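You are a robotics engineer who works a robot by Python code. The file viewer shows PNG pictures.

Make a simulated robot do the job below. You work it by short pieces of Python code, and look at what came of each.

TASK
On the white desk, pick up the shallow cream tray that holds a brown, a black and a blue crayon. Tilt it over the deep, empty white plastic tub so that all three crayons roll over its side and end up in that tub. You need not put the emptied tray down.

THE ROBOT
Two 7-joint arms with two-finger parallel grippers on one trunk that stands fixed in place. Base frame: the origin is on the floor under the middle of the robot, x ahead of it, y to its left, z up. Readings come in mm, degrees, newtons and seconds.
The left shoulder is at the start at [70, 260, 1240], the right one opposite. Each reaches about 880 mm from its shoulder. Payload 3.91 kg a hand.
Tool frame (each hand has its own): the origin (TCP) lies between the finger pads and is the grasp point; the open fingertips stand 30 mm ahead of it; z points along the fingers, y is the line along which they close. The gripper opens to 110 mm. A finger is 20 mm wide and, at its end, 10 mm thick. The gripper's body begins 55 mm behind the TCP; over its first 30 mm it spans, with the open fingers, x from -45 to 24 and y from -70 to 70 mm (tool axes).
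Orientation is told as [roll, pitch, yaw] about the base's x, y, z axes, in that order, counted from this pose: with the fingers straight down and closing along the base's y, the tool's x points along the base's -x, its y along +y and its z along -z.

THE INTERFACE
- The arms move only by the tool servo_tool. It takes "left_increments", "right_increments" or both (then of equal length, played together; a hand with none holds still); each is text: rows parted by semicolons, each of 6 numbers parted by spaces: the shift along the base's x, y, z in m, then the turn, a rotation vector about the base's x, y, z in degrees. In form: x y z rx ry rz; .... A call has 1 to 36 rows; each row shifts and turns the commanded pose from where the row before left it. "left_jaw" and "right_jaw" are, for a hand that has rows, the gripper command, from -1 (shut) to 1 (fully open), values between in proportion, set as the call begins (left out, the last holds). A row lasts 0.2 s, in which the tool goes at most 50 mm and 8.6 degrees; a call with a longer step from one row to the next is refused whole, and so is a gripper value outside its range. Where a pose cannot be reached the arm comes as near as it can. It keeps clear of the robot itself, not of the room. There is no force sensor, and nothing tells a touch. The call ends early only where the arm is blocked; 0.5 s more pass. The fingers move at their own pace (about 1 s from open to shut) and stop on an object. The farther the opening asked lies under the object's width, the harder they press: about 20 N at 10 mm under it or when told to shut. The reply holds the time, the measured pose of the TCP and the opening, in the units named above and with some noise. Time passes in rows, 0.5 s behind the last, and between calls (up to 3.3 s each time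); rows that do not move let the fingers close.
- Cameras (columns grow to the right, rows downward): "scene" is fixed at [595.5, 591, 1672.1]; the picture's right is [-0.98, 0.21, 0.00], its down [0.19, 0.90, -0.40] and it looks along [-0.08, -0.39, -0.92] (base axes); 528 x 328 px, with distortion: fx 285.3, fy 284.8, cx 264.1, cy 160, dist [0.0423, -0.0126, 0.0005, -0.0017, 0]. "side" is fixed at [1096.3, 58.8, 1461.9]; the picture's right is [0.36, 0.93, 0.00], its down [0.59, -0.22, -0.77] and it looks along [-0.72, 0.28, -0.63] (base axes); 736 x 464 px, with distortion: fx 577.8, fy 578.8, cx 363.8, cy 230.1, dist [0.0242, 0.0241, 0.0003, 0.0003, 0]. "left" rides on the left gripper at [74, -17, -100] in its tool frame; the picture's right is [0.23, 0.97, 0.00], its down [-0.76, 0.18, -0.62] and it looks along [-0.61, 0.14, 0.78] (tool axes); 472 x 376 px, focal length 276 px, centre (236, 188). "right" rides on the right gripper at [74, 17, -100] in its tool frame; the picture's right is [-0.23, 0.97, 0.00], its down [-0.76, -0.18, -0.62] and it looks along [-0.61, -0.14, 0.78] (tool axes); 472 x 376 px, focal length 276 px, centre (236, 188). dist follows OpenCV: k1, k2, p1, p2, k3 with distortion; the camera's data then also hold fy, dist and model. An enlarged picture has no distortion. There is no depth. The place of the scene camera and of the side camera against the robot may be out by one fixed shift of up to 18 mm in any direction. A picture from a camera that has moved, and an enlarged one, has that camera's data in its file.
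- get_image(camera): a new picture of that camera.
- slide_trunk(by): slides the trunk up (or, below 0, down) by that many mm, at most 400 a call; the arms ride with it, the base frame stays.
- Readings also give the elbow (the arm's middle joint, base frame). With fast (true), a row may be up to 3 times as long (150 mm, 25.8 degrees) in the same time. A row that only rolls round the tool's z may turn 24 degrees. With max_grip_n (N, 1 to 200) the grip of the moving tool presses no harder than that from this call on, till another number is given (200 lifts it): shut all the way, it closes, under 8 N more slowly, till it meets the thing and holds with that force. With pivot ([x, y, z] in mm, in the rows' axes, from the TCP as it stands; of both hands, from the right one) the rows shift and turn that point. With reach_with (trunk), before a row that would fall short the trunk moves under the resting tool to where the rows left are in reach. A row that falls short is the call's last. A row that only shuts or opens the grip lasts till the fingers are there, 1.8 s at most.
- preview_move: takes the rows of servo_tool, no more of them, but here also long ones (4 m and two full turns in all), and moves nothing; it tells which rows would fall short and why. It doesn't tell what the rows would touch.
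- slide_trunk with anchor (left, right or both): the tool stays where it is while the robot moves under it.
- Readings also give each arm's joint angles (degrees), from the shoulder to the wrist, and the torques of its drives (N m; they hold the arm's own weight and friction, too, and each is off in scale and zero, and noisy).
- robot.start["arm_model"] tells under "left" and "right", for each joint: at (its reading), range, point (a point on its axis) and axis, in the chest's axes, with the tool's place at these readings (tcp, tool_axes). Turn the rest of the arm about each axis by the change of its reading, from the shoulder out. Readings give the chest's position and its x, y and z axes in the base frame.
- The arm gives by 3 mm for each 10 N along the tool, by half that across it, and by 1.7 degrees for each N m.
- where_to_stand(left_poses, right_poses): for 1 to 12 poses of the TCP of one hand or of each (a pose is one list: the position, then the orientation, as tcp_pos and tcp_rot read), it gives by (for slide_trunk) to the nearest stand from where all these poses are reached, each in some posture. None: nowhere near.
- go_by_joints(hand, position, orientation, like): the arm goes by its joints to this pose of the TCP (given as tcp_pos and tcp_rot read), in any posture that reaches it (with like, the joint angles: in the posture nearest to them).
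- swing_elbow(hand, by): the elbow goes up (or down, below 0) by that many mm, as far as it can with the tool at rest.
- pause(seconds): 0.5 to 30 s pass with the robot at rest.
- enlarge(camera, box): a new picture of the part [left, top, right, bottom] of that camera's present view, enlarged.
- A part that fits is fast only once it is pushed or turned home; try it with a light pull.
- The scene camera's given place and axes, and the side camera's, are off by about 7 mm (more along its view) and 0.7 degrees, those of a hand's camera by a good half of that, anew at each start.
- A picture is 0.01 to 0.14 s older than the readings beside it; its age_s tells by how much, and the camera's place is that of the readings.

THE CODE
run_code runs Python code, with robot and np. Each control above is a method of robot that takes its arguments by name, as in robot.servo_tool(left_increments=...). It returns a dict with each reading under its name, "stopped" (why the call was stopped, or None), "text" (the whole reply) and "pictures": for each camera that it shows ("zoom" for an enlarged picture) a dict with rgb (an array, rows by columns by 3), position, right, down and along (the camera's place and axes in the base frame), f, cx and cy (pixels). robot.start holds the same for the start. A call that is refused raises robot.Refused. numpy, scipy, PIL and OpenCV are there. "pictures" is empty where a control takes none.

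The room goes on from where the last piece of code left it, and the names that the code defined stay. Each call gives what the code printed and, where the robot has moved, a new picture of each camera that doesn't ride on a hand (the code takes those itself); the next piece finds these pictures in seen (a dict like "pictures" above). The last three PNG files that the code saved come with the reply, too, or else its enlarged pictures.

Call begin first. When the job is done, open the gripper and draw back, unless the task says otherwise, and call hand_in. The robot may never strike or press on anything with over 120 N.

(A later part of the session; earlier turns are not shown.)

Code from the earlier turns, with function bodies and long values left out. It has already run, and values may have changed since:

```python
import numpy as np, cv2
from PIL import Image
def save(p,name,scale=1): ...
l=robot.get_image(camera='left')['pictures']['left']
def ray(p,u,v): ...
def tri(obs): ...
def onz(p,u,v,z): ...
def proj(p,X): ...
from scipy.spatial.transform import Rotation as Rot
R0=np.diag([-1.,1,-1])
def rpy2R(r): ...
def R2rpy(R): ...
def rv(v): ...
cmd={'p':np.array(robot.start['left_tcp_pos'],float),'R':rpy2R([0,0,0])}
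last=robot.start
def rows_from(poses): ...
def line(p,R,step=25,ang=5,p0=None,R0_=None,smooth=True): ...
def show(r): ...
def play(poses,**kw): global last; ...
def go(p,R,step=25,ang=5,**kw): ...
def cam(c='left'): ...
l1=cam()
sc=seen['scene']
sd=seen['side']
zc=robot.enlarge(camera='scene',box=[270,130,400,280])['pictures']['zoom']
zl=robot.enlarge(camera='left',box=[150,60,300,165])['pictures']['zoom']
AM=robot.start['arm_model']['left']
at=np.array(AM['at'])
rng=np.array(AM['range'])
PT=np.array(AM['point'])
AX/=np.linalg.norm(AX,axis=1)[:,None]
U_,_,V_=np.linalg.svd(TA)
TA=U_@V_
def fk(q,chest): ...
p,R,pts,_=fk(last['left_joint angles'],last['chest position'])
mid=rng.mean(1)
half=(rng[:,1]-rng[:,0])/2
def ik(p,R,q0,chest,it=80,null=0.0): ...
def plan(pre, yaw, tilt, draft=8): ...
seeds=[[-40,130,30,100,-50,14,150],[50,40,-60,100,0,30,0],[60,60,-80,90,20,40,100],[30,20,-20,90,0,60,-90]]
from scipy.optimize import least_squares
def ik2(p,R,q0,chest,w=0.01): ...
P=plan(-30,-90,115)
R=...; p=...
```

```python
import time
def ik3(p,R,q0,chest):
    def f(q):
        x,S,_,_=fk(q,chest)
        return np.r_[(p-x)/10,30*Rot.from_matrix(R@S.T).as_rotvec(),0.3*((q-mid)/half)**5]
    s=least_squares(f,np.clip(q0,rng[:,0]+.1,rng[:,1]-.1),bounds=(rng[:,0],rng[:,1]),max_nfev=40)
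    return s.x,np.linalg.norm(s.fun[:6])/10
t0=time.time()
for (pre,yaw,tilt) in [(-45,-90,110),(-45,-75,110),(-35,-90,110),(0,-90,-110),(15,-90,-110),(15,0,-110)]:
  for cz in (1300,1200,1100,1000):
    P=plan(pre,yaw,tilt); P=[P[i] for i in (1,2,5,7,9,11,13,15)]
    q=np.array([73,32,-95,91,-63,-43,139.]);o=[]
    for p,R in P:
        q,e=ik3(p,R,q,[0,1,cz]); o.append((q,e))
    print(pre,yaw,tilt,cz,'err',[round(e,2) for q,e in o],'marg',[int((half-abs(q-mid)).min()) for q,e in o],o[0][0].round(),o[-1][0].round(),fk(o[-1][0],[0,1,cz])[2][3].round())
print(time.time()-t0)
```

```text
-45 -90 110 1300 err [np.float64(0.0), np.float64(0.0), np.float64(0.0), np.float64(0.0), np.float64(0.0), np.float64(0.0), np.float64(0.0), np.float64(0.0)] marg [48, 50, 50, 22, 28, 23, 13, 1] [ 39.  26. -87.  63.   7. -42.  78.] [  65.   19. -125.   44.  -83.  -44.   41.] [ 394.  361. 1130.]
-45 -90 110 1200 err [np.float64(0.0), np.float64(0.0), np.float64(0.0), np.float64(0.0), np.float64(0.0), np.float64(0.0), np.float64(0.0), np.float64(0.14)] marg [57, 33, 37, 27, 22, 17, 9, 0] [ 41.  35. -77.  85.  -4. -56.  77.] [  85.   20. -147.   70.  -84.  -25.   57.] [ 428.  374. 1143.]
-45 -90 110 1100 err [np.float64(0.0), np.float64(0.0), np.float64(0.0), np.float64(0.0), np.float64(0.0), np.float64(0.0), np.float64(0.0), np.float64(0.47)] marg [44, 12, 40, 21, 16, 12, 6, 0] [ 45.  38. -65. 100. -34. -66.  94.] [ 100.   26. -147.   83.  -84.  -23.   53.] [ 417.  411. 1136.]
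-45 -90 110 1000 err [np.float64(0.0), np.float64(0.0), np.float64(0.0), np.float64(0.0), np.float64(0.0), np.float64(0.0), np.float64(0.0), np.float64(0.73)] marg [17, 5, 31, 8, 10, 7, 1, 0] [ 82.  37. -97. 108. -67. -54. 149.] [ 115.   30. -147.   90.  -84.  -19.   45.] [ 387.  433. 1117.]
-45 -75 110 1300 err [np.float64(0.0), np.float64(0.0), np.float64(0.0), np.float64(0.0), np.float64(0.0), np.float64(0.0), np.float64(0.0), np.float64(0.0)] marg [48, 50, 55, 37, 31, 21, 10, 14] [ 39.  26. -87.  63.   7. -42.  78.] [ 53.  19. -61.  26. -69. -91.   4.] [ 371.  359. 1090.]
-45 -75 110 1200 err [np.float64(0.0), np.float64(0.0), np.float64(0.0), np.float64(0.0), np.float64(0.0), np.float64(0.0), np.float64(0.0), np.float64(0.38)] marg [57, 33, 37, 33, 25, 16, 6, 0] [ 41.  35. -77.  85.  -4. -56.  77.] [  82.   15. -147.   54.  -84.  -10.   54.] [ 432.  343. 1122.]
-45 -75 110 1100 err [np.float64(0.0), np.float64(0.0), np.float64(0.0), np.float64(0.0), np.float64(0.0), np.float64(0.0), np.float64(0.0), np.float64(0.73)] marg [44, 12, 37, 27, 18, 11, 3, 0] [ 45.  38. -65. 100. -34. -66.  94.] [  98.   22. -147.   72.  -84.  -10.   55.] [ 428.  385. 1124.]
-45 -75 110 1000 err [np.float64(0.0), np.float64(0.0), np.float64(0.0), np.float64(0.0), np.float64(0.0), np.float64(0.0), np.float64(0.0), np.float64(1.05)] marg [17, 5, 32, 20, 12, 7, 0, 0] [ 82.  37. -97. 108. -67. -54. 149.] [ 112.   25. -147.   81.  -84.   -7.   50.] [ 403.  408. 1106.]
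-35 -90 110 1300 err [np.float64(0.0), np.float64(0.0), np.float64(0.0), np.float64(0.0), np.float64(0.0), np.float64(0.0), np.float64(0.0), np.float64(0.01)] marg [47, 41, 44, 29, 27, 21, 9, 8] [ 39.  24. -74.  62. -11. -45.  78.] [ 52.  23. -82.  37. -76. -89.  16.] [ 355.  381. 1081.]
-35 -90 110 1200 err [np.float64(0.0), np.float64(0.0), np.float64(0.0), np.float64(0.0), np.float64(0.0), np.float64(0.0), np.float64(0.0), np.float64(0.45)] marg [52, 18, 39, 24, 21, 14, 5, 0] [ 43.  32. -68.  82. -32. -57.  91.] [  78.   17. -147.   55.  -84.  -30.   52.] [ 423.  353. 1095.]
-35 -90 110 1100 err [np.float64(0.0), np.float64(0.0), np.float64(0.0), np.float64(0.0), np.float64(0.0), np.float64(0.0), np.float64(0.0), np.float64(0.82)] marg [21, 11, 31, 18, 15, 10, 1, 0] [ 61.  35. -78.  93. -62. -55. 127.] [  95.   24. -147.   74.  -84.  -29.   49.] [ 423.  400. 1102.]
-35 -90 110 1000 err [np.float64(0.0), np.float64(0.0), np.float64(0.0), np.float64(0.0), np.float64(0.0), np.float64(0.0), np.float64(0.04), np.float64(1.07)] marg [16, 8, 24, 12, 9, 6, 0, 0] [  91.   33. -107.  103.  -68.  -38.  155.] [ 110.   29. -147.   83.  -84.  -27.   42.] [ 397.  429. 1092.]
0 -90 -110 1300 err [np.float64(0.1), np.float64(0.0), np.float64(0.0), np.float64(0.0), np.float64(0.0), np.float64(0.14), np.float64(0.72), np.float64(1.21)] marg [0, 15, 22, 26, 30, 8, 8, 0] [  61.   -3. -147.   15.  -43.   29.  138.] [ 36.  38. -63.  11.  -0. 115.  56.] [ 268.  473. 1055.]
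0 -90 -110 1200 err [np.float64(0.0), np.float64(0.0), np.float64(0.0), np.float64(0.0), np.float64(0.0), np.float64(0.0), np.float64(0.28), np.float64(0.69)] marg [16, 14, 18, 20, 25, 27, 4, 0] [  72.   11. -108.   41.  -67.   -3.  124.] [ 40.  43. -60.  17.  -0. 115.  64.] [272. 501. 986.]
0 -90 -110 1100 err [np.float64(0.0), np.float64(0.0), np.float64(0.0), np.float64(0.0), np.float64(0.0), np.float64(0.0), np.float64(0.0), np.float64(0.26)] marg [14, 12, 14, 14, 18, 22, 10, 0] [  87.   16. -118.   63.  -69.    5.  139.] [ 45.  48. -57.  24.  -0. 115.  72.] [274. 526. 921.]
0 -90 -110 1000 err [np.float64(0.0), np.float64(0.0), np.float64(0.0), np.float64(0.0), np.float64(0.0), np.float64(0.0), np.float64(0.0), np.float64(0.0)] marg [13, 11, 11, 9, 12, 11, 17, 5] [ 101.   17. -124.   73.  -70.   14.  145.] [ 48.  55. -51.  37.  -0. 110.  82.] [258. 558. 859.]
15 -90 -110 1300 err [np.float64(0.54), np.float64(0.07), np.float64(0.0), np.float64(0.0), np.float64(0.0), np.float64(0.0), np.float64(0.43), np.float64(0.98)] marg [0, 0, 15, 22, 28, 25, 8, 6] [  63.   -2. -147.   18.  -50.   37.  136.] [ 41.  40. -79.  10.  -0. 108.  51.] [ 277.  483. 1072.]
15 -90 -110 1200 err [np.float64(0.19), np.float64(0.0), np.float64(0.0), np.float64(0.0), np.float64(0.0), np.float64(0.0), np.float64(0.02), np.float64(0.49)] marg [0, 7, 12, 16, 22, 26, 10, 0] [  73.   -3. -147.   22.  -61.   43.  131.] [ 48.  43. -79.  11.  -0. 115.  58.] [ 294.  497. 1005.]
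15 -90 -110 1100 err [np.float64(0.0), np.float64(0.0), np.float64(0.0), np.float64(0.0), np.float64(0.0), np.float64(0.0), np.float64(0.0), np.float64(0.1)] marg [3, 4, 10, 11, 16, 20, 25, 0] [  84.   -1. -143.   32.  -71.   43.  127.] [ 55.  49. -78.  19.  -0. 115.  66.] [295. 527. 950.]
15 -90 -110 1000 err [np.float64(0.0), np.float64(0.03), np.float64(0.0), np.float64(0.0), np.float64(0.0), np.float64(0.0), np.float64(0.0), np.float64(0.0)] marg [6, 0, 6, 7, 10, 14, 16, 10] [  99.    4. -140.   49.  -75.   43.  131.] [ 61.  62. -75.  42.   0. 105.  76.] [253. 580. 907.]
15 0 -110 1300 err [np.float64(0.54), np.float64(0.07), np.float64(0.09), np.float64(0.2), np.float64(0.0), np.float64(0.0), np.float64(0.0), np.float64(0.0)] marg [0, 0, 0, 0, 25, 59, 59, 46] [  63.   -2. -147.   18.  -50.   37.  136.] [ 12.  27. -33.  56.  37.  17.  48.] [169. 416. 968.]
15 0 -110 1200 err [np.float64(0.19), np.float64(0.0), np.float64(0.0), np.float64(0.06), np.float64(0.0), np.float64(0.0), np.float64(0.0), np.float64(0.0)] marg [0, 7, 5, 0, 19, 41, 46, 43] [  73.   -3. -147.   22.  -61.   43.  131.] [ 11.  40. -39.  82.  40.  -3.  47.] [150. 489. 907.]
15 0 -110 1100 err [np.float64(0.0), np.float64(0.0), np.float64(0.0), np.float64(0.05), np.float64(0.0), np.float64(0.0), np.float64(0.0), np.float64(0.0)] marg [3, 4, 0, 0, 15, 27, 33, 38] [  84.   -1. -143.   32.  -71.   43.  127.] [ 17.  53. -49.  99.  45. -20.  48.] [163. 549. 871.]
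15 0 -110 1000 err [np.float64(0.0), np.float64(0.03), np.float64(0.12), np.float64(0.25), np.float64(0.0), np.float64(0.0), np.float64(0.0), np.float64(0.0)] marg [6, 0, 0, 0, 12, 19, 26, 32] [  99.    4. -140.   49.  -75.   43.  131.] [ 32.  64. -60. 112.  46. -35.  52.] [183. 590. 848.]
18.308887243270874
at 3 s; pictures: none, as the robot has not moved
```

```python
qc=np.array(last['left_joint angles'])
for tp in ([540,330,960],[540,400,1000],[560,330,900]):
    Rt=rv([0,-30,0])@R0
    q,e=ik3(np.array(tp,float),Rt,np.array([60,35,-85,90,-30,-40,100.]),[0,1,1240]); 
    print(tp,q.round(),e)
    q0,e=ik3(np.array(tp,float),Rt,qc,[0,1,1320])
    for t in np.linspace(0,1,9):
        x,S,pts,_=fk(qc+(q-qc)*t,[0,1,1240]); print('   ',x.round(),pts[3].round(),pts[5].round())
for cz in (1300,1340,1380):
  for pre in (-40,):
    P=plan(pre,-90,118); P=[P[i] for i in (1,2,5,7,9,11,12,13,14,15)]
    q=np.array([73,32,-95,91,-63,-43,139.]);o=[]
    for k,(p,R) in enumerate(P):
        q,e=ik3(p+[0,20*(k>2),0],R,q,[0,1,cz]); o.append((q,e)); print(cz,q.round(),round(e,2))
```

```text
[540, 330, 960] [  94.   53. -106.  119.  -64.  -31.  151.] 0.0005123482873064576
    [530. 331. 960.] [ 374.  452. 1362.] [ 530.  331. 1150.]
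    [ 516.  500. 1036.] [ 282.  521. 1418.] [ 486.  467. 1221.]
    [ 449.  613. 1060.] [ 184.  577. 1417.] [ 408.  566. 1239.]
    [ 386.  654. 1022.] [ 110.  616. 1368.] [ 341.  613. 1202.]
    [366. 627. 954.] [  82.  637. 1292.] [ 317.  605. 1137.]
    [394. 552. 901.] [ 107.  638. 1220.] [ 338.  553. 1082.]
    [444. 459. 885.] [ 173.  621. 1181.] [ 382.  476. 1064.]
    [496. 377. 908.] [ 254.  589. 1190.] [ 422.  394. 1082.]
    [540. 330. 960.] [ 323.  544. 1251.] [ 445.  330. 1125.]
[540, 400, 1000] [ 101.   63. -106.  117.  -63.  -22.  140.] 0.00027467634130953387
    [530. 331. 960.] [ 374.  452. 1362.] [ 530.  331. 1150.]
    [ 521.  495. 1046.] [ 284.  514. 1425.] [ 490.  461. 1230.]
    [ 459.  610. 1084.] [ 184.  567. 1433.] [ 415.  561. 1262.]
    [ 395.  661. 1061.] [ 106.  606. 1393.] [ 345.  616. 1238.]
    [ 370.  651. 1002.] [  69.  631. 1325.] [ 314.  623. 1182.]
    [392. 594. 950.] [  81.  640. 1256.] [ 328.  589. 1129.]
    [442. 516. 931.] [ 134.  634. 1214.] [ 371.  528. 1107.]
    [495. 444. 950.] [ 205.  615. 1218.] [ 415.  459. 1122.]
    [ 540.  400. 1000.] [ 266.  585. 1268.] [ 445.  400. 1165.]
[560, 330, 900] [ 78.  52. -94. 110. -60. -36. 139.] 0.0002582827098923649
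    [530. 331. 960.] [ 374.  452. 1362.] [ 530.  331. 1150.]
    [ 523.  496. 1028.] [ 289.  521. 1410.] [ 492.  465. 1213.]
    [ 465.  615. 1051.] [ 197.  576. 1409.] [ 421.  566. 1229.]
    [ 402.  669. 1016.] [ 124.  616. 1363.] [ 355.  619. 1194.]
    [375. 657. 948.] [  91.  637. 1290.] [ 325.  621. 1128.]
    [394. 594. 883.] [ 106.  638. 1215.] [ 339.  578. 1064.]
    [445. 502. 850.] [ 162.  621. 1161.] [ 382.  502. 1029.]
    [505. 406. 858.] [ 241.  587. 1149.] [ 430.  413. 1033.]
    [560. 330. 900.] [ 321.  540. 1183.] [ 465.  330. 1065.]
1300 [ 41.  25. -85.  63.  -3. -44.  82.] 0.0
1300 [ 37.  33. -56.  92. -29. -64.  81.] 0.0
1300 [ 40.  59. -62.  83. -36.   3.  41.] 0.0
1300 [  67.   45. -125.   24.  -24.   74.   16.] 0.0
1300 [ 70.  54. -98.  54. -57.  15.  -1.] 0.0
1300 [  72.   50. -102.   69.  -62.  -21.   14.] 0.0
1300 [  72.   43. -109.   68.  -67.  -33.   24.] 0.0
1300 [  71.   34. -118.   62.  -74.  -40.   34.] 0.0
1300 [  65.   25. -117.   47.  -81.  -50.   36.] 0.0
1300 [ 51.  24. -84.  36. -68. -89.   9.] 0.0
1340 [ 39.  20. -87.  50.   0. -36.  82.] 0.0
1340 [ 35.  32. -60.  86. -16. -60.  73.] 0.0
1340 [ 36.  55. -60.  76. -34.   4.  36.] 0.0
1340 [  56.   40. -125.   11.   -0.   79.   35.] 0.07
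1340 [ 62.  35. -58.   2. -71.  -3. -46.] 0.07
1340 [ 63.  22. -96.   2. -59.  -2. -20.] 0.54
1340 [  60.   14. -120.    2.  -58.   -2.    0.] 0.56
1340 [  55.    8. -142.    2.  -60.   -3.   19.] 0.43
1340 [  51.    5. -147.    2.  -65.  -14.   26.] 0.17
1340 [ 49.  20. -91.  28. -48. -82.  -4.] 0.0
1380 [ 38.  11. -91.  30.   2. -25.  85.] 0.0
1380 [ 34.  30. -64.  79.  -8. -55.  68.] 0.0
1380 [ 34.  51. -59.  68. -33.   7.  30.] 0.0
1380 [  53.   39. -123.   11.   -0.   76.   33.] 0.24
1380 [ 60.  42. -95.  31. -53.  20. -11.] 0.0
1380 [ 56.  44. -85.  53. -55. -27.  -2.] 0.0
1380 [ 48.  40. -72.  52. -55. -51.  -8.] 0.0
1380 [ 44.  35. -69.  50. -46. -69. -16.] 0.0
1380 [ 48.  26. -85.  36. -43. -73. -10.] 0.0
1380 [ 41.  16. -86.  18.   0. -78. -47.] 0.0
at 3 s; pictures: none, as the robot has not moved
```

```python
go([560,520,980],rpy2R([0,0,0]),step=35)
l2=cam(); save(l2,'l2.png',2)
go([500,520,1090],rpy2R([0,0,0]),step=35)
qc=np.array(last['left_joint angles'])
tp=np.array([540,470,1070.]);Rt=rv([0,-20,0])@R0
q,e=ik3(tp,Rt,np.array([100,60,-105,100,-60,0,130.]),[0,1,1240]);print(q.round(),e)
for t in np.linspace(0,1,9):
    x,S,pts,_=fk(qc+(q-qc)*t,[0,1,1240]); print('   ',x.round(),pts[3].round(),pts[5].round())
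```

```text
t 5.1 stopped None pos [560.3, 521.9, 980.2] rot [0.0, 0.0, 0.0] w 109.8
   j [-61.1, 137.7, 24.8, 77.9, -49.3, 29.3, 124.1] elbow [337.8, 502.2, 1351.9] chest [-0.5, 1.3, 1240.5] tq [20.9, 4.57, 4.4, -5.9, -0.15, -0.27, -0.01]
t 6.7 stopped None pos [498.8, 519.8, 1089.6] rot [0.1, -0.1, 0.0] w 109.8
   j [-39.4, 133.1, 20.9, 92.5, -61.1, 30.6, 123.4] elbow [262.0, 529.2, 1425.5] chest [-0.4, 1.6, 1240.5] tq [16.44, 7.36, 5.42, -6.1, -0.32, -0.12, -0.04]
[ 122.   63. -120.  104.  -70.    1.  130.] 0.00024023866106574767
    [ 500.  521. 1091.] [ 261.  530. 1428.] [ 499.  521. 1281.]
    [ 436.  619. 1119.] [ 170.  572. 1433.] [ 416.  612. 1308.]
    [ 376.  667. 1096.] [  97.  606. 1397.] [ 342.  668. 1283.]
    [ 350.  666. 1042.] [  61.  628. 1337.] [ 307.  685. 1226.]
    [365. 627. 989.] [  66.  639. 1275.] [ 318.  666. 1169.]
    [409. 568. 962.] [ 105.  639. 1235.] [ 361.  621. 1138.]
    [461. 511. 968.] [ 163.  629. 1229.] [ 414.  564. 1145.]
    [ 507.  474. 1006.] [ 216.  610. 1264.] [ 455.  509. 1185.]
    [ 540.  470. 1070.] [ 245.  585. 1331.] [ 475.  470. 1249.]
at 7 s; pictures: scene, side, l2.png
```

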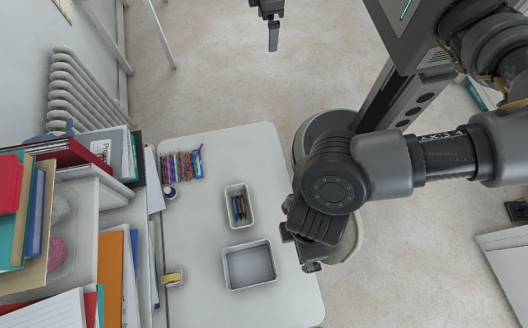

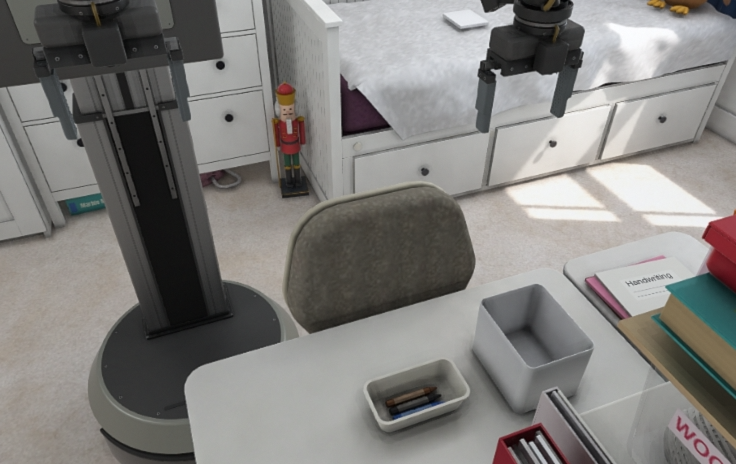

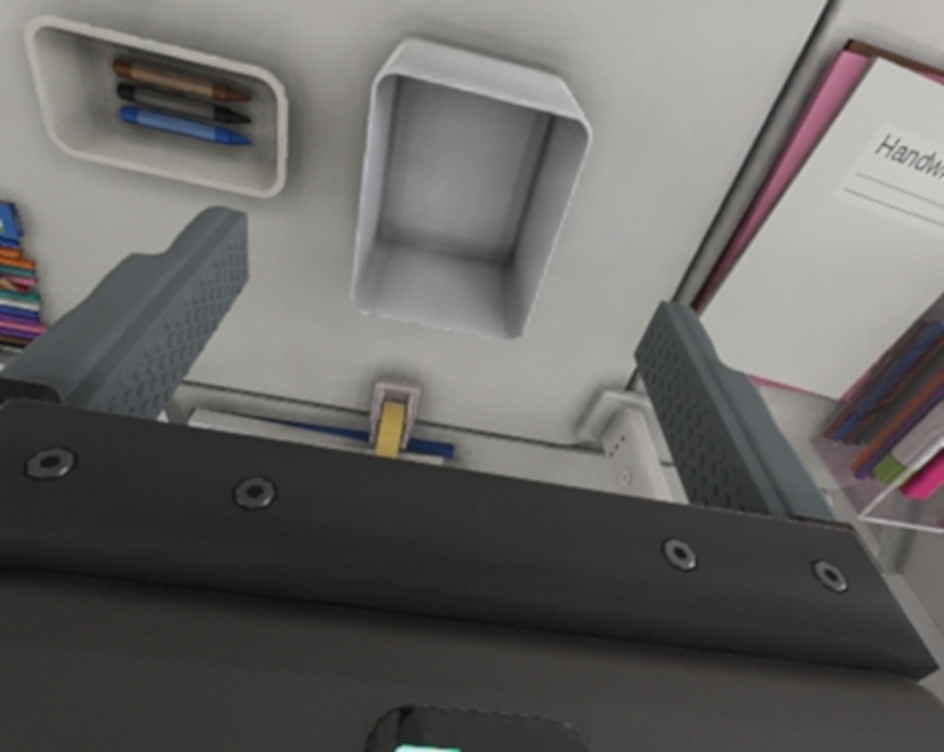

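```python
try:
    r=robot.go_by_joints(hand='left',position=[540,470,1070],orientation=[0,-20,0],like=[122,63,-120,104,-70,1,130])
    last=r;show(r);print(r['text'])
    cmd['p']=np.array([540,470,1070.]);cmd['R']=rpy2R([0,-20,0])
except robot.Refused as e:
    print('refused',e)
```

```text
t 13.2 stopped None pos [541.1, 470.4, 1070.3] rot [-0.2, -19.9, 0.1] w 109.8
   j [122.0, 62.9, -119.4, 103.9, -70.6, 1.0, 129.8] elbow [241.5, 585.0, 1332.2] chest [0.6, -0.2, 1240.5] tq [16.89, -6.81, 7.46, -3.46, 0.32, -0.34, -0.03]
clock: 13.2
left_tcp_pos: [541.1, 470.4, 1070.3]
left_tcp_rot: [-0.2, -19.9, 0.1]
left_grip_width: 109.8
left_joint angles: [122.0, 62.9, -119.4, 103.9, -70.6, 1.0, 129.8]
left_joint torques: [16.89, -6.81, 7.46, -3.46, 0.32, -0.34, -0.03]
left_elbow: [241.5, 585.0, 1332.2]
right_tcp_pos: [457.4, 20.1, 1159.1]
right_tcp_rot: [0.0, 0.0, 0.0]
right_grip_width: 109.9
right_joint angles: [129.0, -3.0, -107.7, 95.5, -65.9, 36.9, -169.7]
right_joint torques: [18.41, 5.68, 5.17, -3.96, -0.01, 0.05, -0.02]
right_elbow: [368.0, -207.7, 1466.6]
trunk travel left (down, up): [-750.0, 190.0]
chest position: [0.6, -0.2, 1240.5]
chest axes: [[1.0, 0.0, -0.0002], [0.0, 1.0, -0.0002], [0.0002, 0.0002, 1.0]]
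at 13 s; pictures: scene, side
```

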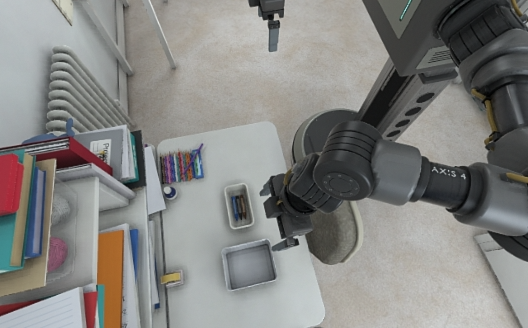

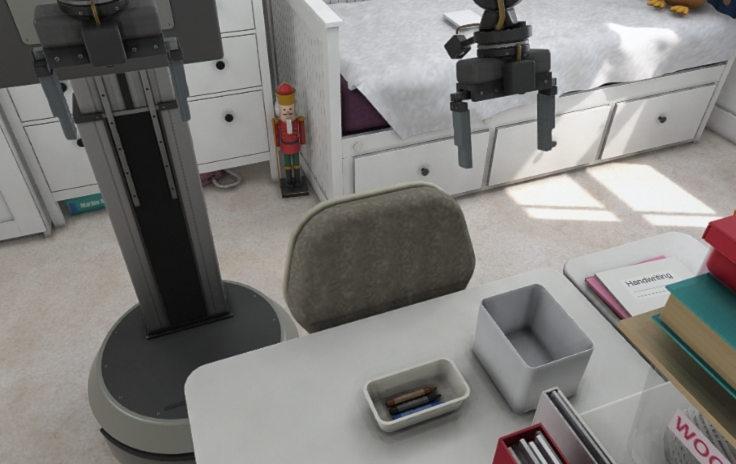

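```python
r=robot.slide_trunk(by=40); show(r); cmd['p']=cmd['p']+[0,0,40]
go([590,340,840],rpy2R([0,0,0]),step=35)
v1=cam(); save(v1,'v1.png',2)
go([560,240,800],rpy2R([20,-10,0]),step=30)
v2=cam(); save(v2,'v2.png',2)
go([600,290,790],rpy2R([0,0,0]),step=30)
v3=cam(); save(v3,'v3.png',2)
```

```text
t 14.4 stopped None pos [541.5, 471.7, 1110.6] rot [-0.2, -19.8, 0.2] w 109.8
   j [122.0, 62.9, -119.5, 103.9, -70.5, 1.0, 129.9] elbow [241.9, 584.6, 1369.9] chest [1.2, 0.2, 1278.1] tq [16.74, -6.74, 7.85, -3.19, 0.37, -0.31, 0.04]
t 17.5 stopped None pos [590.2, 340.4, 840.8] rot [0.2, 0.1, -0.1] w 109.8
   j [84.9, 29.8, -122.2, 68.4, -56.0, 7.8, 132.2] elbow [408.2, 424.9, 1232.6] chest [1.2, 0.1, 1278.7] tq [24.6, -0.04, 5.1, -2.02, -0.1, -0.28, -0.01]
t 20.1 stopped None pos [559.6, 239.1, 799.3] rot [19.7, -9.8, -0.1] w 109.8
   j [77.5, 13.5, -118.6, 74.1, -70.6, -20.8, 157.4] elbow [434.0, 320.6, 1178.6] chest [0.2, 0.7, 1276.8] tq [24.03, -0.84, 5.05, -0.91, -0.83, -0.47, -0.04]
t 21.8 stopped None pos [599.4, 289.5, 789.8] rot [0.0, 0.0, 0.0] w 109.8
   j [76.2, 22.3, -114.8, 57.2, -57.7, 4.6, 129.0] elbow [417.4, 377.6, 1178.2] chest [0.3, 0.5, 1276.8] tq [24.3, 0.18, 5.17, -2.09, -0.22, -0.25, -0.02]
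at 22 s; pictures: scene, side, v1.png, v2.png, v3.png
```

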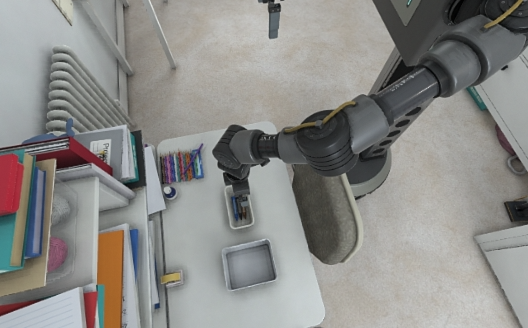

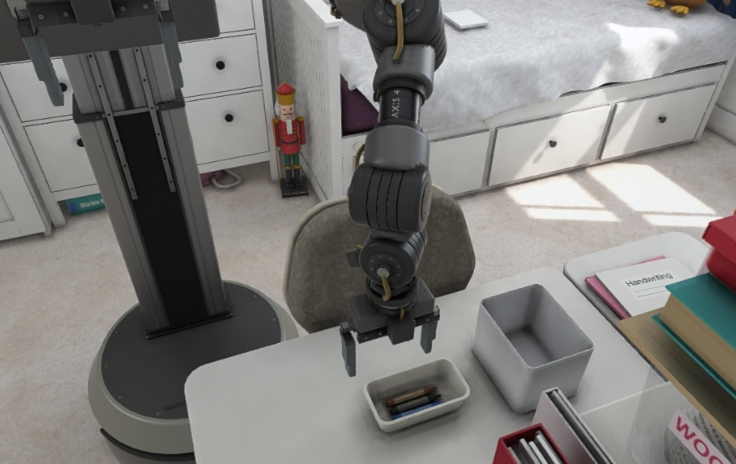

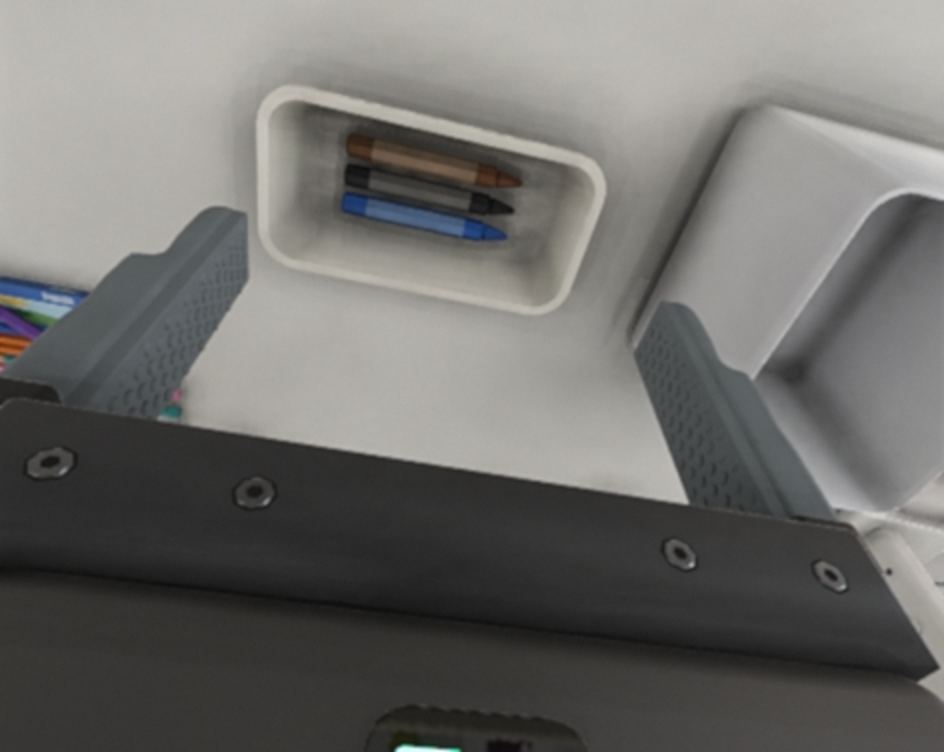

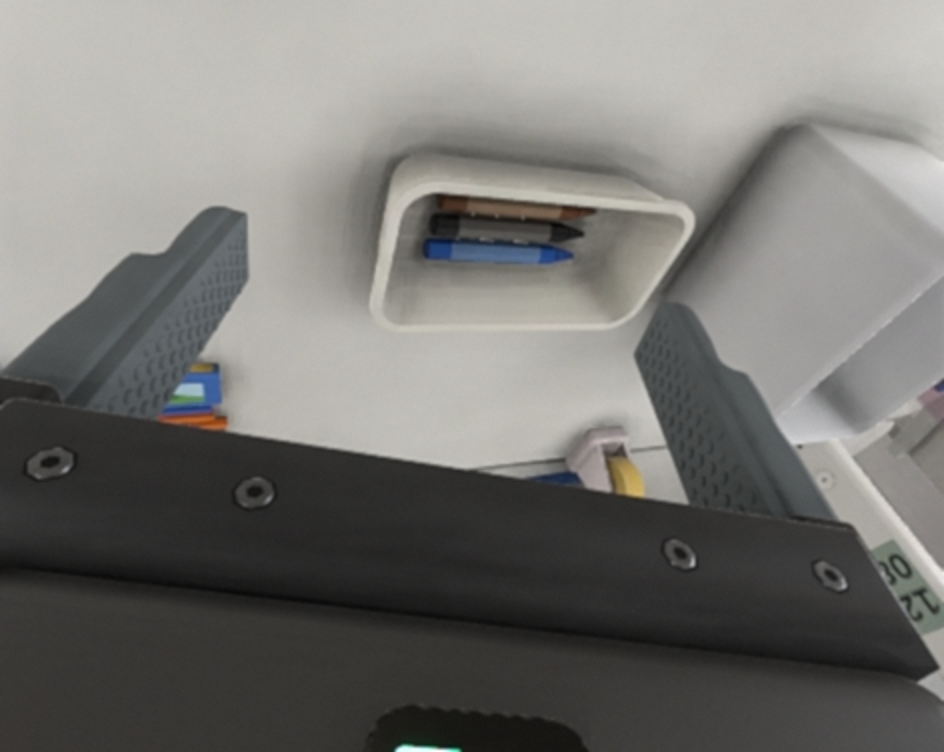

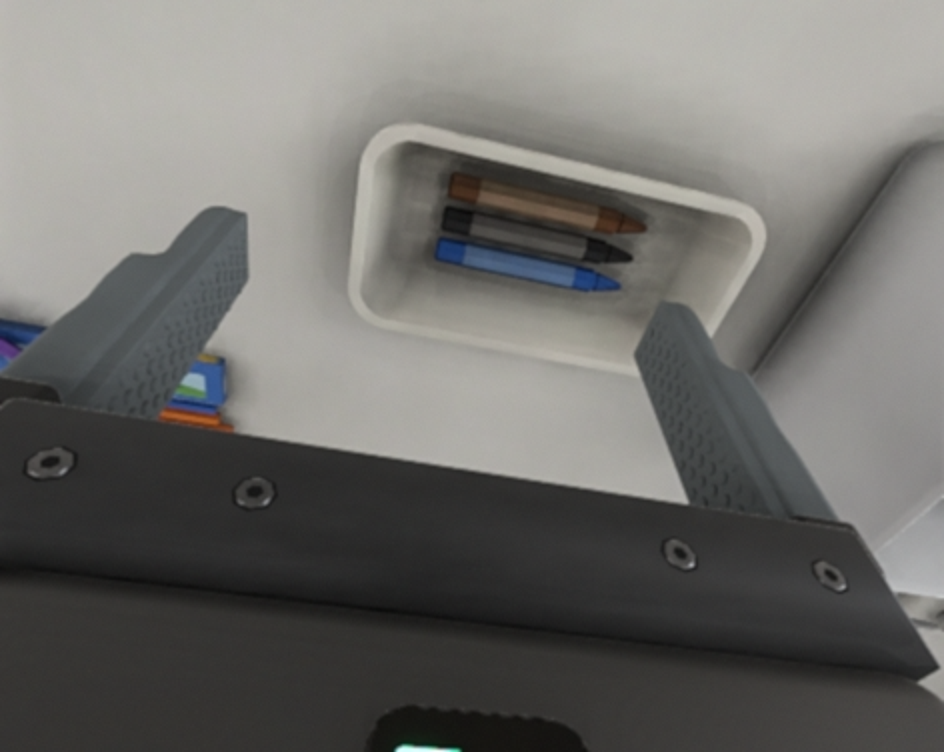

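```python
# nominal camera in tool frame
cR=np.array([[0.2275,-0.7615,-0.6068],[0.9738,0.178,0.1418],[0,-0.6232,0.782]]); U_,_,V_=np.linalg.svd(cR); cR=U_@V_
cP=np.array([74,-17,-100.])
def corr(p,x):
    M=np.array([p['right'],p['down'],p['along']]).T
    q=dict(p); q['position']=np.array(p['position'])+M@x[:3]; N=M@rv(x[3:6])
    q['right'],q['down'],q['along']=N.T; return q
toolcam=dict(position=cP,right=cR[:,0],down=cR[:,1],along=cR[:,2],f=275.8,cx=236,cy=188)
fing=[([10,-54.9,30],(247,213)),([-10,-54.9,30],(249,279)),([10,54.9,30],(661,302)),([-10,54.9,30],(635,355))]
for X,uv in fing: print(proj(toolcam,X)*2,uv)
obs={'br':[(l,353,196),(l1,503,208),(l2,251,98),(v1,522,183),(v3,647,229),(v2,597,210)],
     'bk':[(l1,498,227),(l2,251,121),(v1,514,210),(v3,633,259),(v2,585,234)],
     'bl':[(l,353,222),(l1,494,245),(l2,252,143),(v1,507,236),(v3,620,287),(v2,574,256)],
     'blb':[(l1,379,222),(l2,121,113),(v1,343,203),(v3,437,250),(v2,425,249)]}
names=list(obs)
def res(x):
    o=[x[:3]/3,x[3:6]/0.4]
    for i,n in enumerate(names):
        for p,u,v in obs[n]: o.append((proj(corr(p,x),x[6+3*i:9+3*i])-[u/2,v/2])/0.8)
    for X,uv in fing: o.append((proj(corr(toolcam,x),X)-np.array(uv)/2)/2)
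    return np.concatenate(o)
s=least_squares(res,np.r_[np.zeros(6),np.tile([615,370,670],4)]); cx_=s.x[:6]
print(s.x[:6].round(2),s.x[6:].reshape(-1,3).round(1),np.abs(s.fun).max(),s.fun.round(1))
C=lambda p:corr(p,cx_)
print('tray corners (outer)')
print(tri([(C(l1),337/2,158/2),(C(v1),268/2,95/2),(C(v3),378/2,133/2),(C(l2),30/2,20/2)]))
print(tri([(C(l1),553/2,202/2),(C(v1),600/2,168/2),(C(v3),760/2,215/2),(C(l2),283/2,77/2),(C(v2),691/2,207/2)]))
print(tri([(C(l1),525/2,295/2),(C(v1),555/2,309/2),(C(l2),278/2,194/2),(C(v2),628/2,322/2)]))
print(tri([(C(l1),333/2,260/2),(C(v1),268/2,256/2),(C(v3),357/2,315/2),(C(l2),58/2,146/2),(C(v2),376/2,322/2)]))
print('tub')
print(tri([(C(l),449/2,206/2),(C(l1),706/2,225/2),(C(l2),378/2,76/2),(C(v1),882/2,194/2)]))
print(tri([(C(l),563/2,229/2),(C(l1),880/2,263/2),(C(l2),589/2,124/2)]))
print(tri([(C(l),524/2,346/2),(C(l2),520/2,336/2)]))
print(tri([(C(l),425/2,326/2),(C(l2),355/2,304/2),(C(l1),618/2,408/2)]))
```

```text
[261.91734232 216.71029293] (247, 213)
[262.18605825 286.88520444] (249, 279)
[674.97023725 304.68737862] (661, 302)
[644.42620933 361.59542169] (635, 355)
[ 4.1   0.59 -0.76 -0.35 -0.27  0.  ] [[609.  374.7 658.7]
 [624.2 374.7 658.7]
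 [639.6 375.  658.3]
 [640.2 285.3 658.8]] 1.3664520284539545 [ 1.4  0.2 -0.3 -0.9 -0.7  0.   1.2  0.6  0.1  0.7 -1.  -0.5  0.9  0.2
 -0.4 -0.6 -0.4  0.1  0.1  0.5 -0.7 -0.7  0.9  0.8 -0.2 -0.3 -0.4 -0.3
 -0.2  0.3 -0.3  0.5 -0.6 -0.8  0.9  1.   0.2 -0.1 -0.5 -0.7  0.4  0.
  0.1  0.   0.2  0.3 -0.8 -0.4  0.4  0.   0.5 -0.3  0.5  0.7  0.3 -0.7
 -0.6  0.3]
tray corners (outer)
(array([587. , 255.9, 689.7]), [1.6, 0.3, 0.9, 1.0])
(array([584.7, 403.5, 686.7]), [0.9, 1.6, 0.4, 1.5, 1.1])
(array([657.4, 403.9, 694.9]), [0.9, 0.9, 1.3, 0.9])
(array([661.1, 256.8, 691.3]), [1.5, 1.0, 0.5, 0.9, 0.7])
tub
(array([552.6, 473.3, 763.6]), [1.1, 0.9, 0.8, 1.0])
(array([550.4, 585. , 764.5]), [1.2, 0.4, 1.2])
(array([744.7, 608.5, 684.1]), [0.4, 0.4])
(array([686.6, 474.8, 771.5]), [1.7, 0.8, 0.9])
at 22 s; pictures: none, as the robot has not moved
```

```python
def rrect(cx,cy,z,wx,wy,r,yaw=0,n=8,m=14):
    pts=[];nr=[]
    cs=[(wx/2-r,wy/2-r,0),(-wx/2+r,wy/2-r,90),(-wx/2+r,-wy/2+r,180),(wx/2-r,-wy/2+r,270)]
    for i,(a,b,t0) in enumerate(cs):
        for t in np.radians(t0+np.linspace(0,90,n)): pts.append([a+r*np.cos(t),b+r*np.sin(t),0])
        a2,b2,_=cs[(i+1)%4];t=np.radians(t0+90)
        for s_ in np.linspace(0,1,m+2)[1:-1]: pts.append([a+(a2-a)*s_+r*np.cos(t),b+(b2-b)*s_+r*np.sin(t),0])
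    return np.array(pts)@rv([0,0,yaw]).T+[cx,cy,z]
def projn(p,X):
    q=X-p['position'];z=q@p['along']
    return np.c_[p['cx']+p['f']*(q@p['right'])/z,p['cy']+p['f']*(q@p['down'])/z]
from scipy.ndimage import map_coordinates,gaussian_filter
from scipy.optimize import minimize
views=[C(v) for v in (v1,v2,v3,l1,l2)]
G=[gaussian_filter(v['rgb'].astype(float).mean(2),0.7) for v in views]
def score(x):
    cx,cy,z,wx,wy,r,yaw=x;t=0
    for v,g in zip(views,G):
        f=lambda d:map_coordinates(g,(projn(v,rrect(cx,cy,z,wx+2*d,wy+2*d,r+d,yaw))-0.5)[:,::-1].T,order=1,mode='nearest')
        t+=np.clip(2*f(0)-f(3.5)-f(-3.5),-40,40).mean()
    return -t
best=None
for z0 in (686,690,694):
    s=minimize(score,[622.5,330,z0,78,151,14,0],method='Powell'); print(s.x.round(1),s.fun)
    if best is None or s.fun<best.fun: best=s
T=best.x
def overlay(p,curves,name,sc=2):
    im=cv2.resize(p['rgb'].astype(np.uint8),None,fx=sc,fy=sc,interpolation=cv2.INTER_CUBIC).copy()
    for c in curves:
        for u,v in projn(p,c)*sc: 
            if abs(u)<1e4 and abs(v)<1e4: cv2.circle(im,(int(round(u)),int(round(v))),1,(255,0,0),-1)
    Image.fromarray(im).save(name)
tub=rrect(620,529,765,146,118,10)
for p,n in ((v3,'o1.png'),(l2,'o2.png'),(v2,'o3.png')): overlay(C(p),[rrect(*T),tub],n)
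```

```text
[622.2 330.9 693.6  79.8 151.2  16.1   0. ] -180.95418198557073
[6.225e+02 3.309e+02 6.940e+02 7.850e+01 1.511e+02 1.590e+01 1.000e-01] -181.03959849474438
[ 6.228e+02  3.306e+02  6.939e+02  7.820e+01  1.503e+02  1.480e+01
 -2.000e-01] -180.97631402663893
at 22 s; pictures: o1.png, o2.png, o3.png
```

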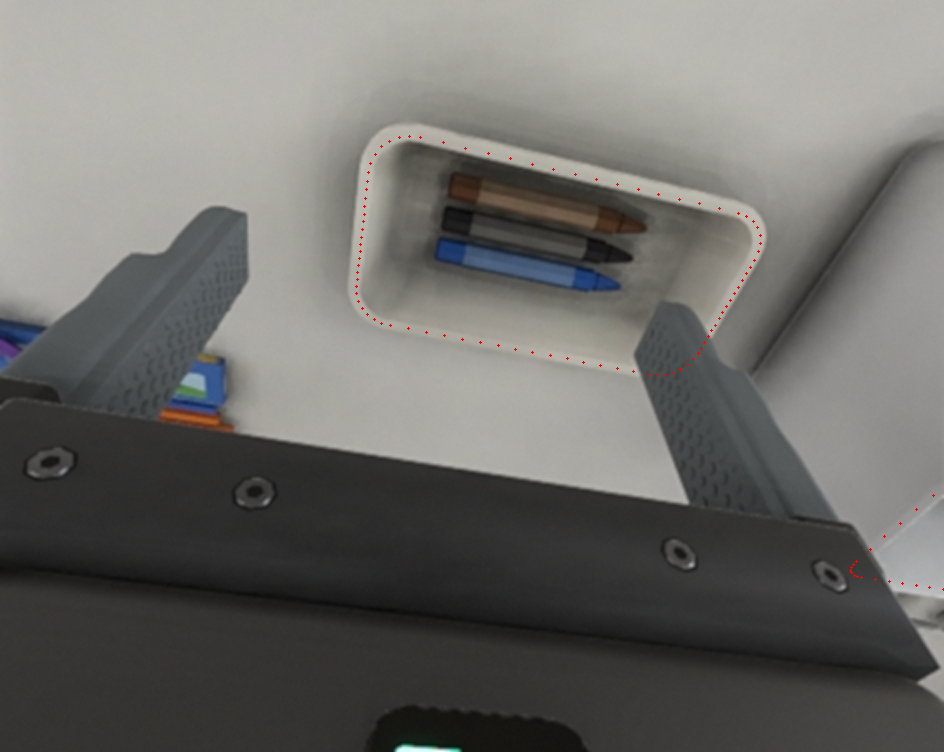

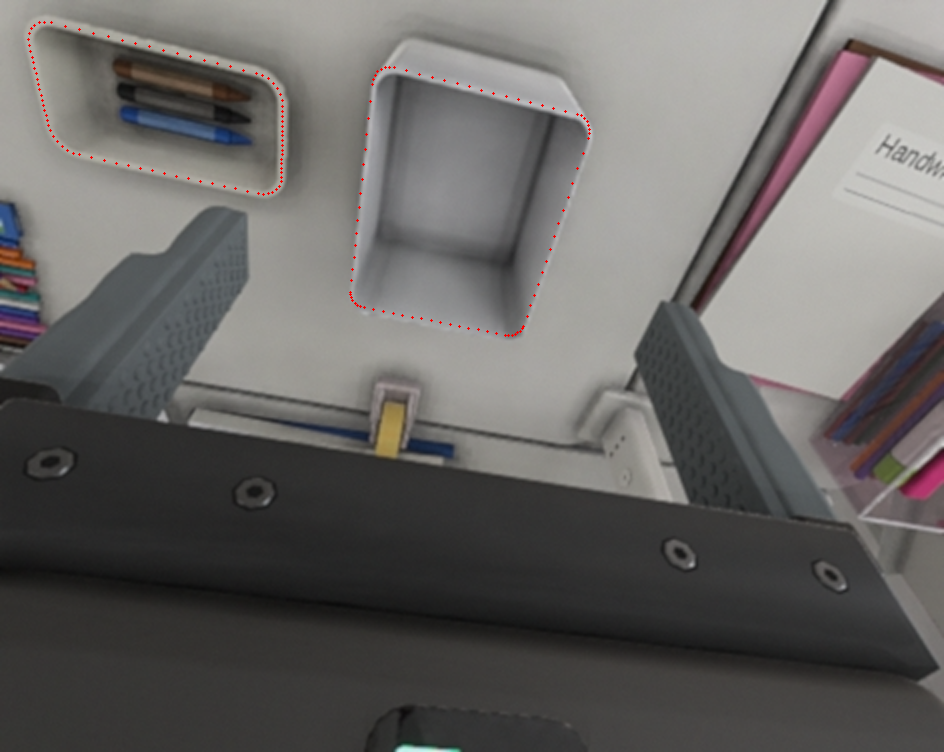

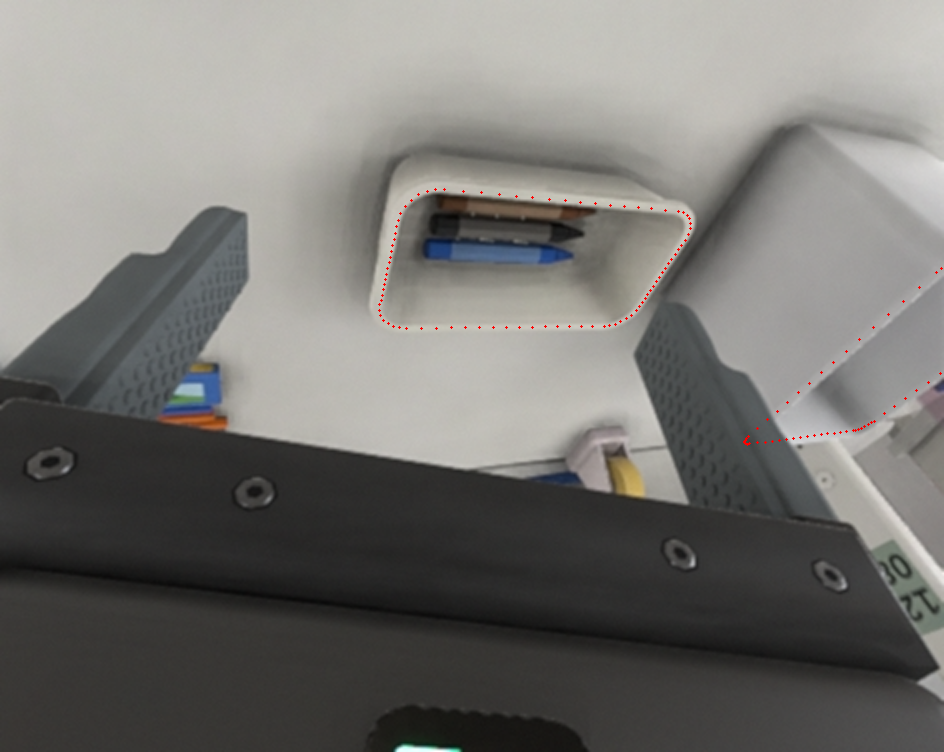

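```python
PRE=-40
def Rgr(d): return rv([d,0,0])@rv([0,PRE,0])@R0
go([612,252,765],Rgr(7),step=25,left_jaw=-0.4)
go([590,262,745],Rgr(7),step=25)
w1=cam(); overlay(C(w1),[rrect(*T),tub],'w1.png')
z=robot.enlarge(camera='left',box=[150,40,400,240])['pictures']['zoom']; save(z,'w1z.png',2); w1z=z
print(onz(C(zl),690/2,400/2,653.5),onz(C(zl),765/2,410/2,693.5))
```

```text
t 24.6 stopped None pos [611.6, 252.2, 764.4] rot [9.1, -39.7, -5.5] w 33.9
   j [69.3, 27.0, -122.5, 81.4, -20.7, -47.0, 129.3] elbow [388.6, 410.3, 1145.3] chest [0.8, 0.3, 1281.6] tq [21.94, 0.25, 5.1, -0.07, 0.83, -0.8, -0.03]
t 25.5 stopped None pos [589.6, 263.0, 745.1] rot [9.1, -39.7, -5.5] w 33.9
   j [66.1, 28.9, -122.8, 82.5, -15.6, -49.0, 125.5] elbow [377.5, 421.1, 1123.4] chest [0.8, 0.4, 1281.2] tq [21.55, 0.1, 5.18, 0.36, 0.91, -0.59, 0.0]
[626.5 392.6 653.5] [608.2 402.3 693.5]
at 26 s; pictures: scene, side, w1.png, w1z.png
```

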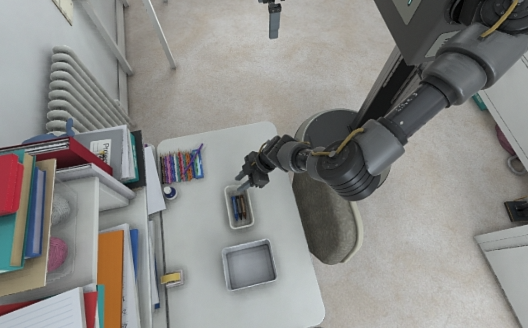

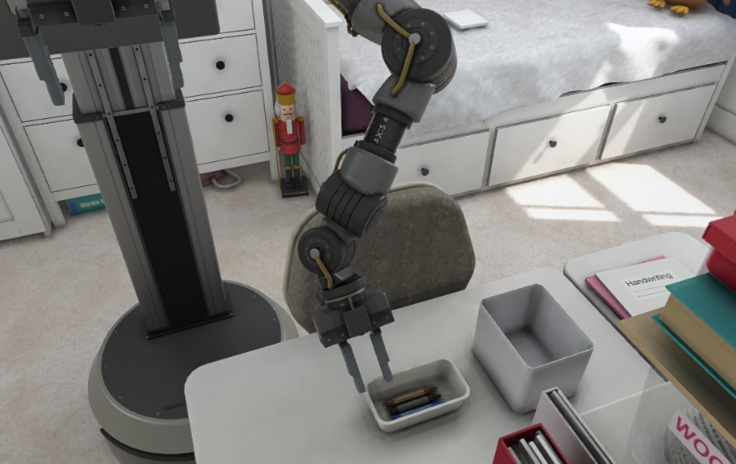

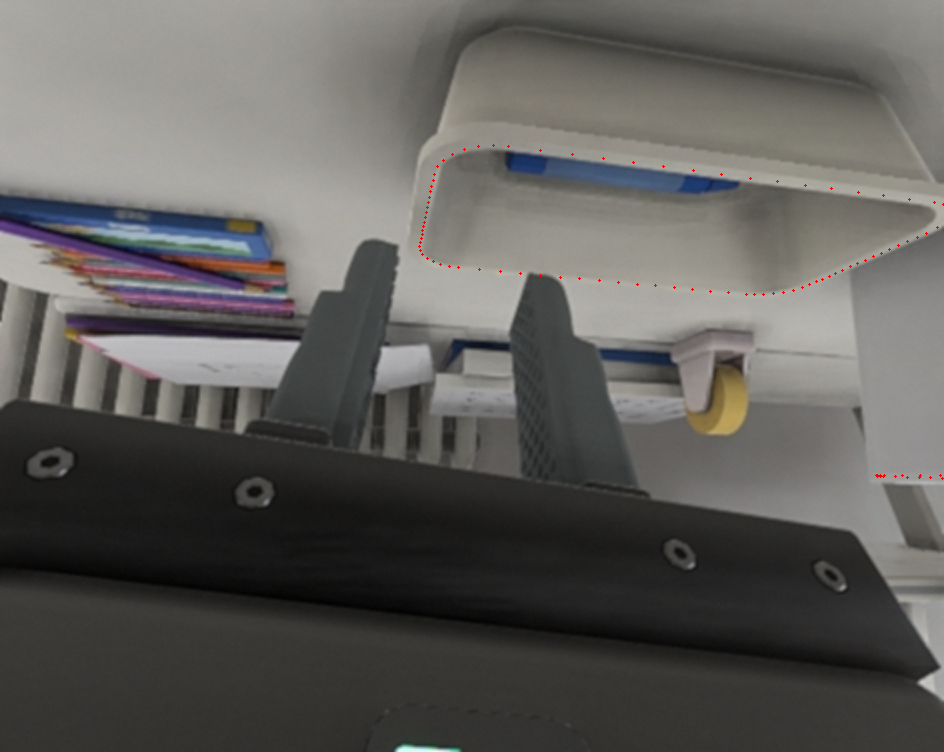

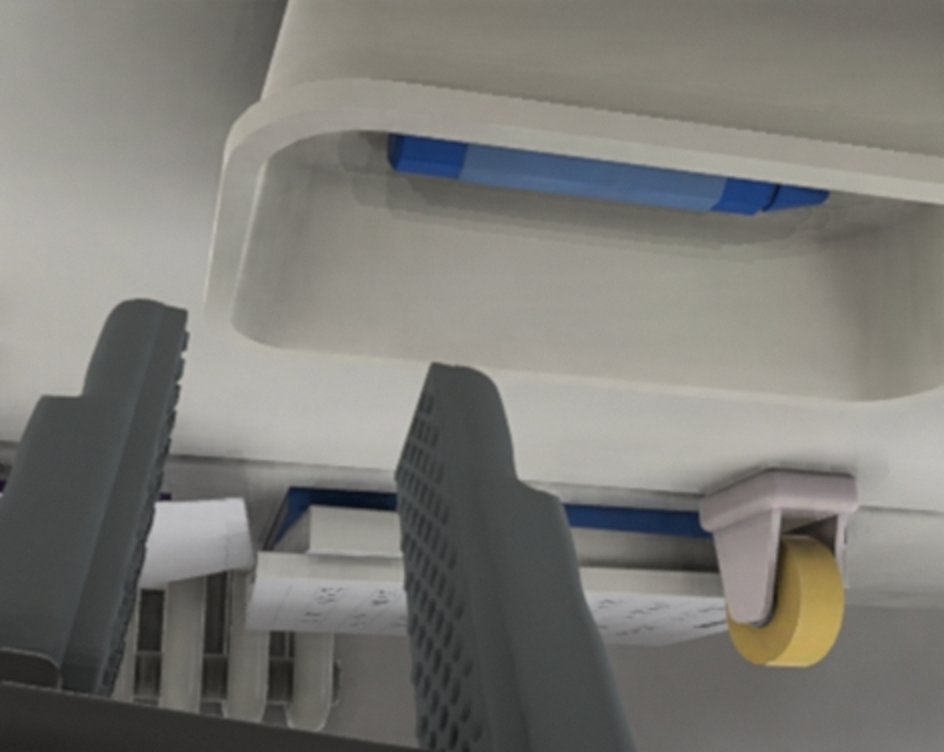

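```python
def onx(p,u,v,x):
    o,d=ray(p,u,v);return (o+d*(x-o[0])/d[0]).round(1)
W=C(w1)
print(onx(W,438/2,131/2,600),onx(W,458/2,58/2,603), 'lip',onx(W,419/2,160/2,597))
print(onx(W,932/2,178/2,590),onx(W,880/2,92/2,594))
print('bottom edge',onx(W,520/2,27/2,594),onx(W,840/2,80/2,594))
DR=9
Rg=Rgr(DR); Cc=np.array([622.5,330.8,693.5]); Gp=np.array([614.5,254.8,697.]); off=Gp-Cc
def pose(c,Q): return (np.array(c,float)+Q@off,Q@Rg)
def Qp(t,yaw=-90): return rv([0,0,yaw])@rv([0,t,0])
LIP=np.array([39.5,0,0])
def pour(t,lip,yaw=-90):
    Q=Qp(t,yaw); return pose(np.array(lip,float)-Q@LIP,Q)
seq=[pose(Cc+[0,0,50],np.eye(3)),pose(Cc,np.eye(3)),pose(Cc+[0,0,140],np.eye(3)),pose([620,430,835],Qp(0,-45)),pour(0,[620,540,835])]+[pour(t,[620,548,835-min(t,90)/90*45]) for t in range(15,121,15)]
print(robot.preview_move(left_increments=rows_from(seq))['text'])
for p,R in seq: print(p.round(),R2rpy(R).round())
```

```text
[600.  256.  681.1] [603.  261.  655.6] lip [597.  251.2 692. ]
[590.  399.6 681.8] [594.  389.8 652.2]
bottom edge [594.  276.5 650.8] [594.  376.  650.4]
left hand would fall short: row 5, 13 (row 5: the arm is stretched; short by 12.0 mm and 3.0 degrees; another posture of the arm reaches the last pose; with reach_with the robot looks for a place from which the rows are in reach)
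[614. 255. 747.] [ 12. -39.  -7.]
[614. 255. 697.] [ 12. -39.  -7.]
[614. 255. 837.] [ 12. -39.  -7.]
[561. 382. 838.] [ 12. -39. -52.]
[544. 588. 838.] [ 12. -39. -97.]
[544. 593. 843.] [ 10. -25. -96.]
[544. 587. 847.] [  8. -10. -96.]
[544. 579. 849.] [  6.   5. -96.]
[544. 569. 848.] [  5.  20. -96.]
[544. 557. 844.] [  3.  35. -97.]
[544. 544. 838.] [  0.  50. -99.]
[544. 532. 835.] [  -5.   65. -104.]
[544. 521. 829.] [ -24.   79. -121.]
at 26 s; pictures: scene, side
```

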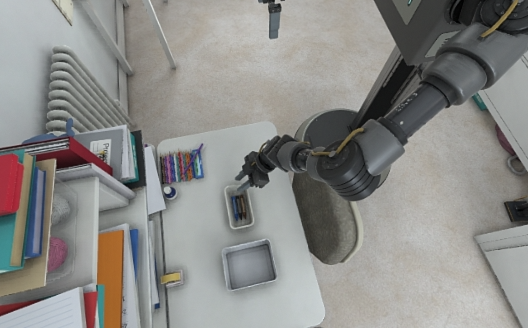

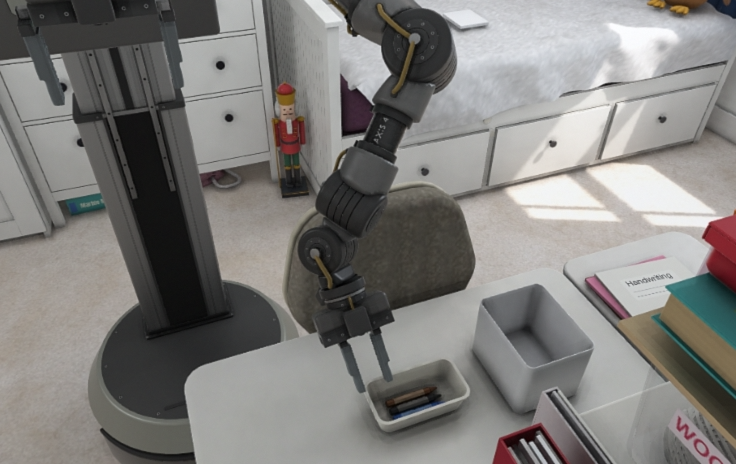

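```python
DR=12
Rg=Rgr(DR); Gp=np.array([613,254.4,697.]); off=Gp-Cc
def lip(t):
    z=786+max(0,43*np.cos(np.radians(t))-9*np.sin(np.radians(t)))
    y=495+(546-495)*min(1,t/60)
    return [620,y,z]
seq=[pose(Cc+[0,0,50],np.eye(3)),pose(Cc,np.eye(3)),pose(Cc+[0,0,140],np.eye(3)),pose([620,430,835],Qp(0,-45))]+[pour(t,lip(t)) for t in range(0,121,5)]
print(robot.preview_move(left_increments=rows_from(seq))['text'])
go(Gp+[0,-7,35],Rg,step=15,left_jaw=-0.55)
w2=cam(); overlay(C(w2),[rrect(*T),tub],'w2.png')
z=robot.enlarge(camera='side',box=[320,320,480,445])['pictures']['zoom']; save(z,'z.png',1.3)
```

```text
left hand would fall short: row 29 (row 29: joint 3, 5 at its end (1 is at the shoulder); short by 6.0 mm and 7.0 degrees; another posture of the arm reaches the last pose; with reach_with the robot looks for a place from which the rows are in reach)
t 26.7 stopped None pos [611.9, 247.5, 730.6] rot [15.3, -38.7, -9.7] w 24.0
   j [64.2, 23.2, -120.2, 73.7, -21.1, -48.5, 124.8] elbow [387.6, 383.2, 1113.3] chest [1.0, 0.1, 1281.2] tq [21.33, 0.1, 5.68, 0.23, 0.61, -0.65, -0.01]
at 27 s; pictures: scene, side, w2.png, z.png
```

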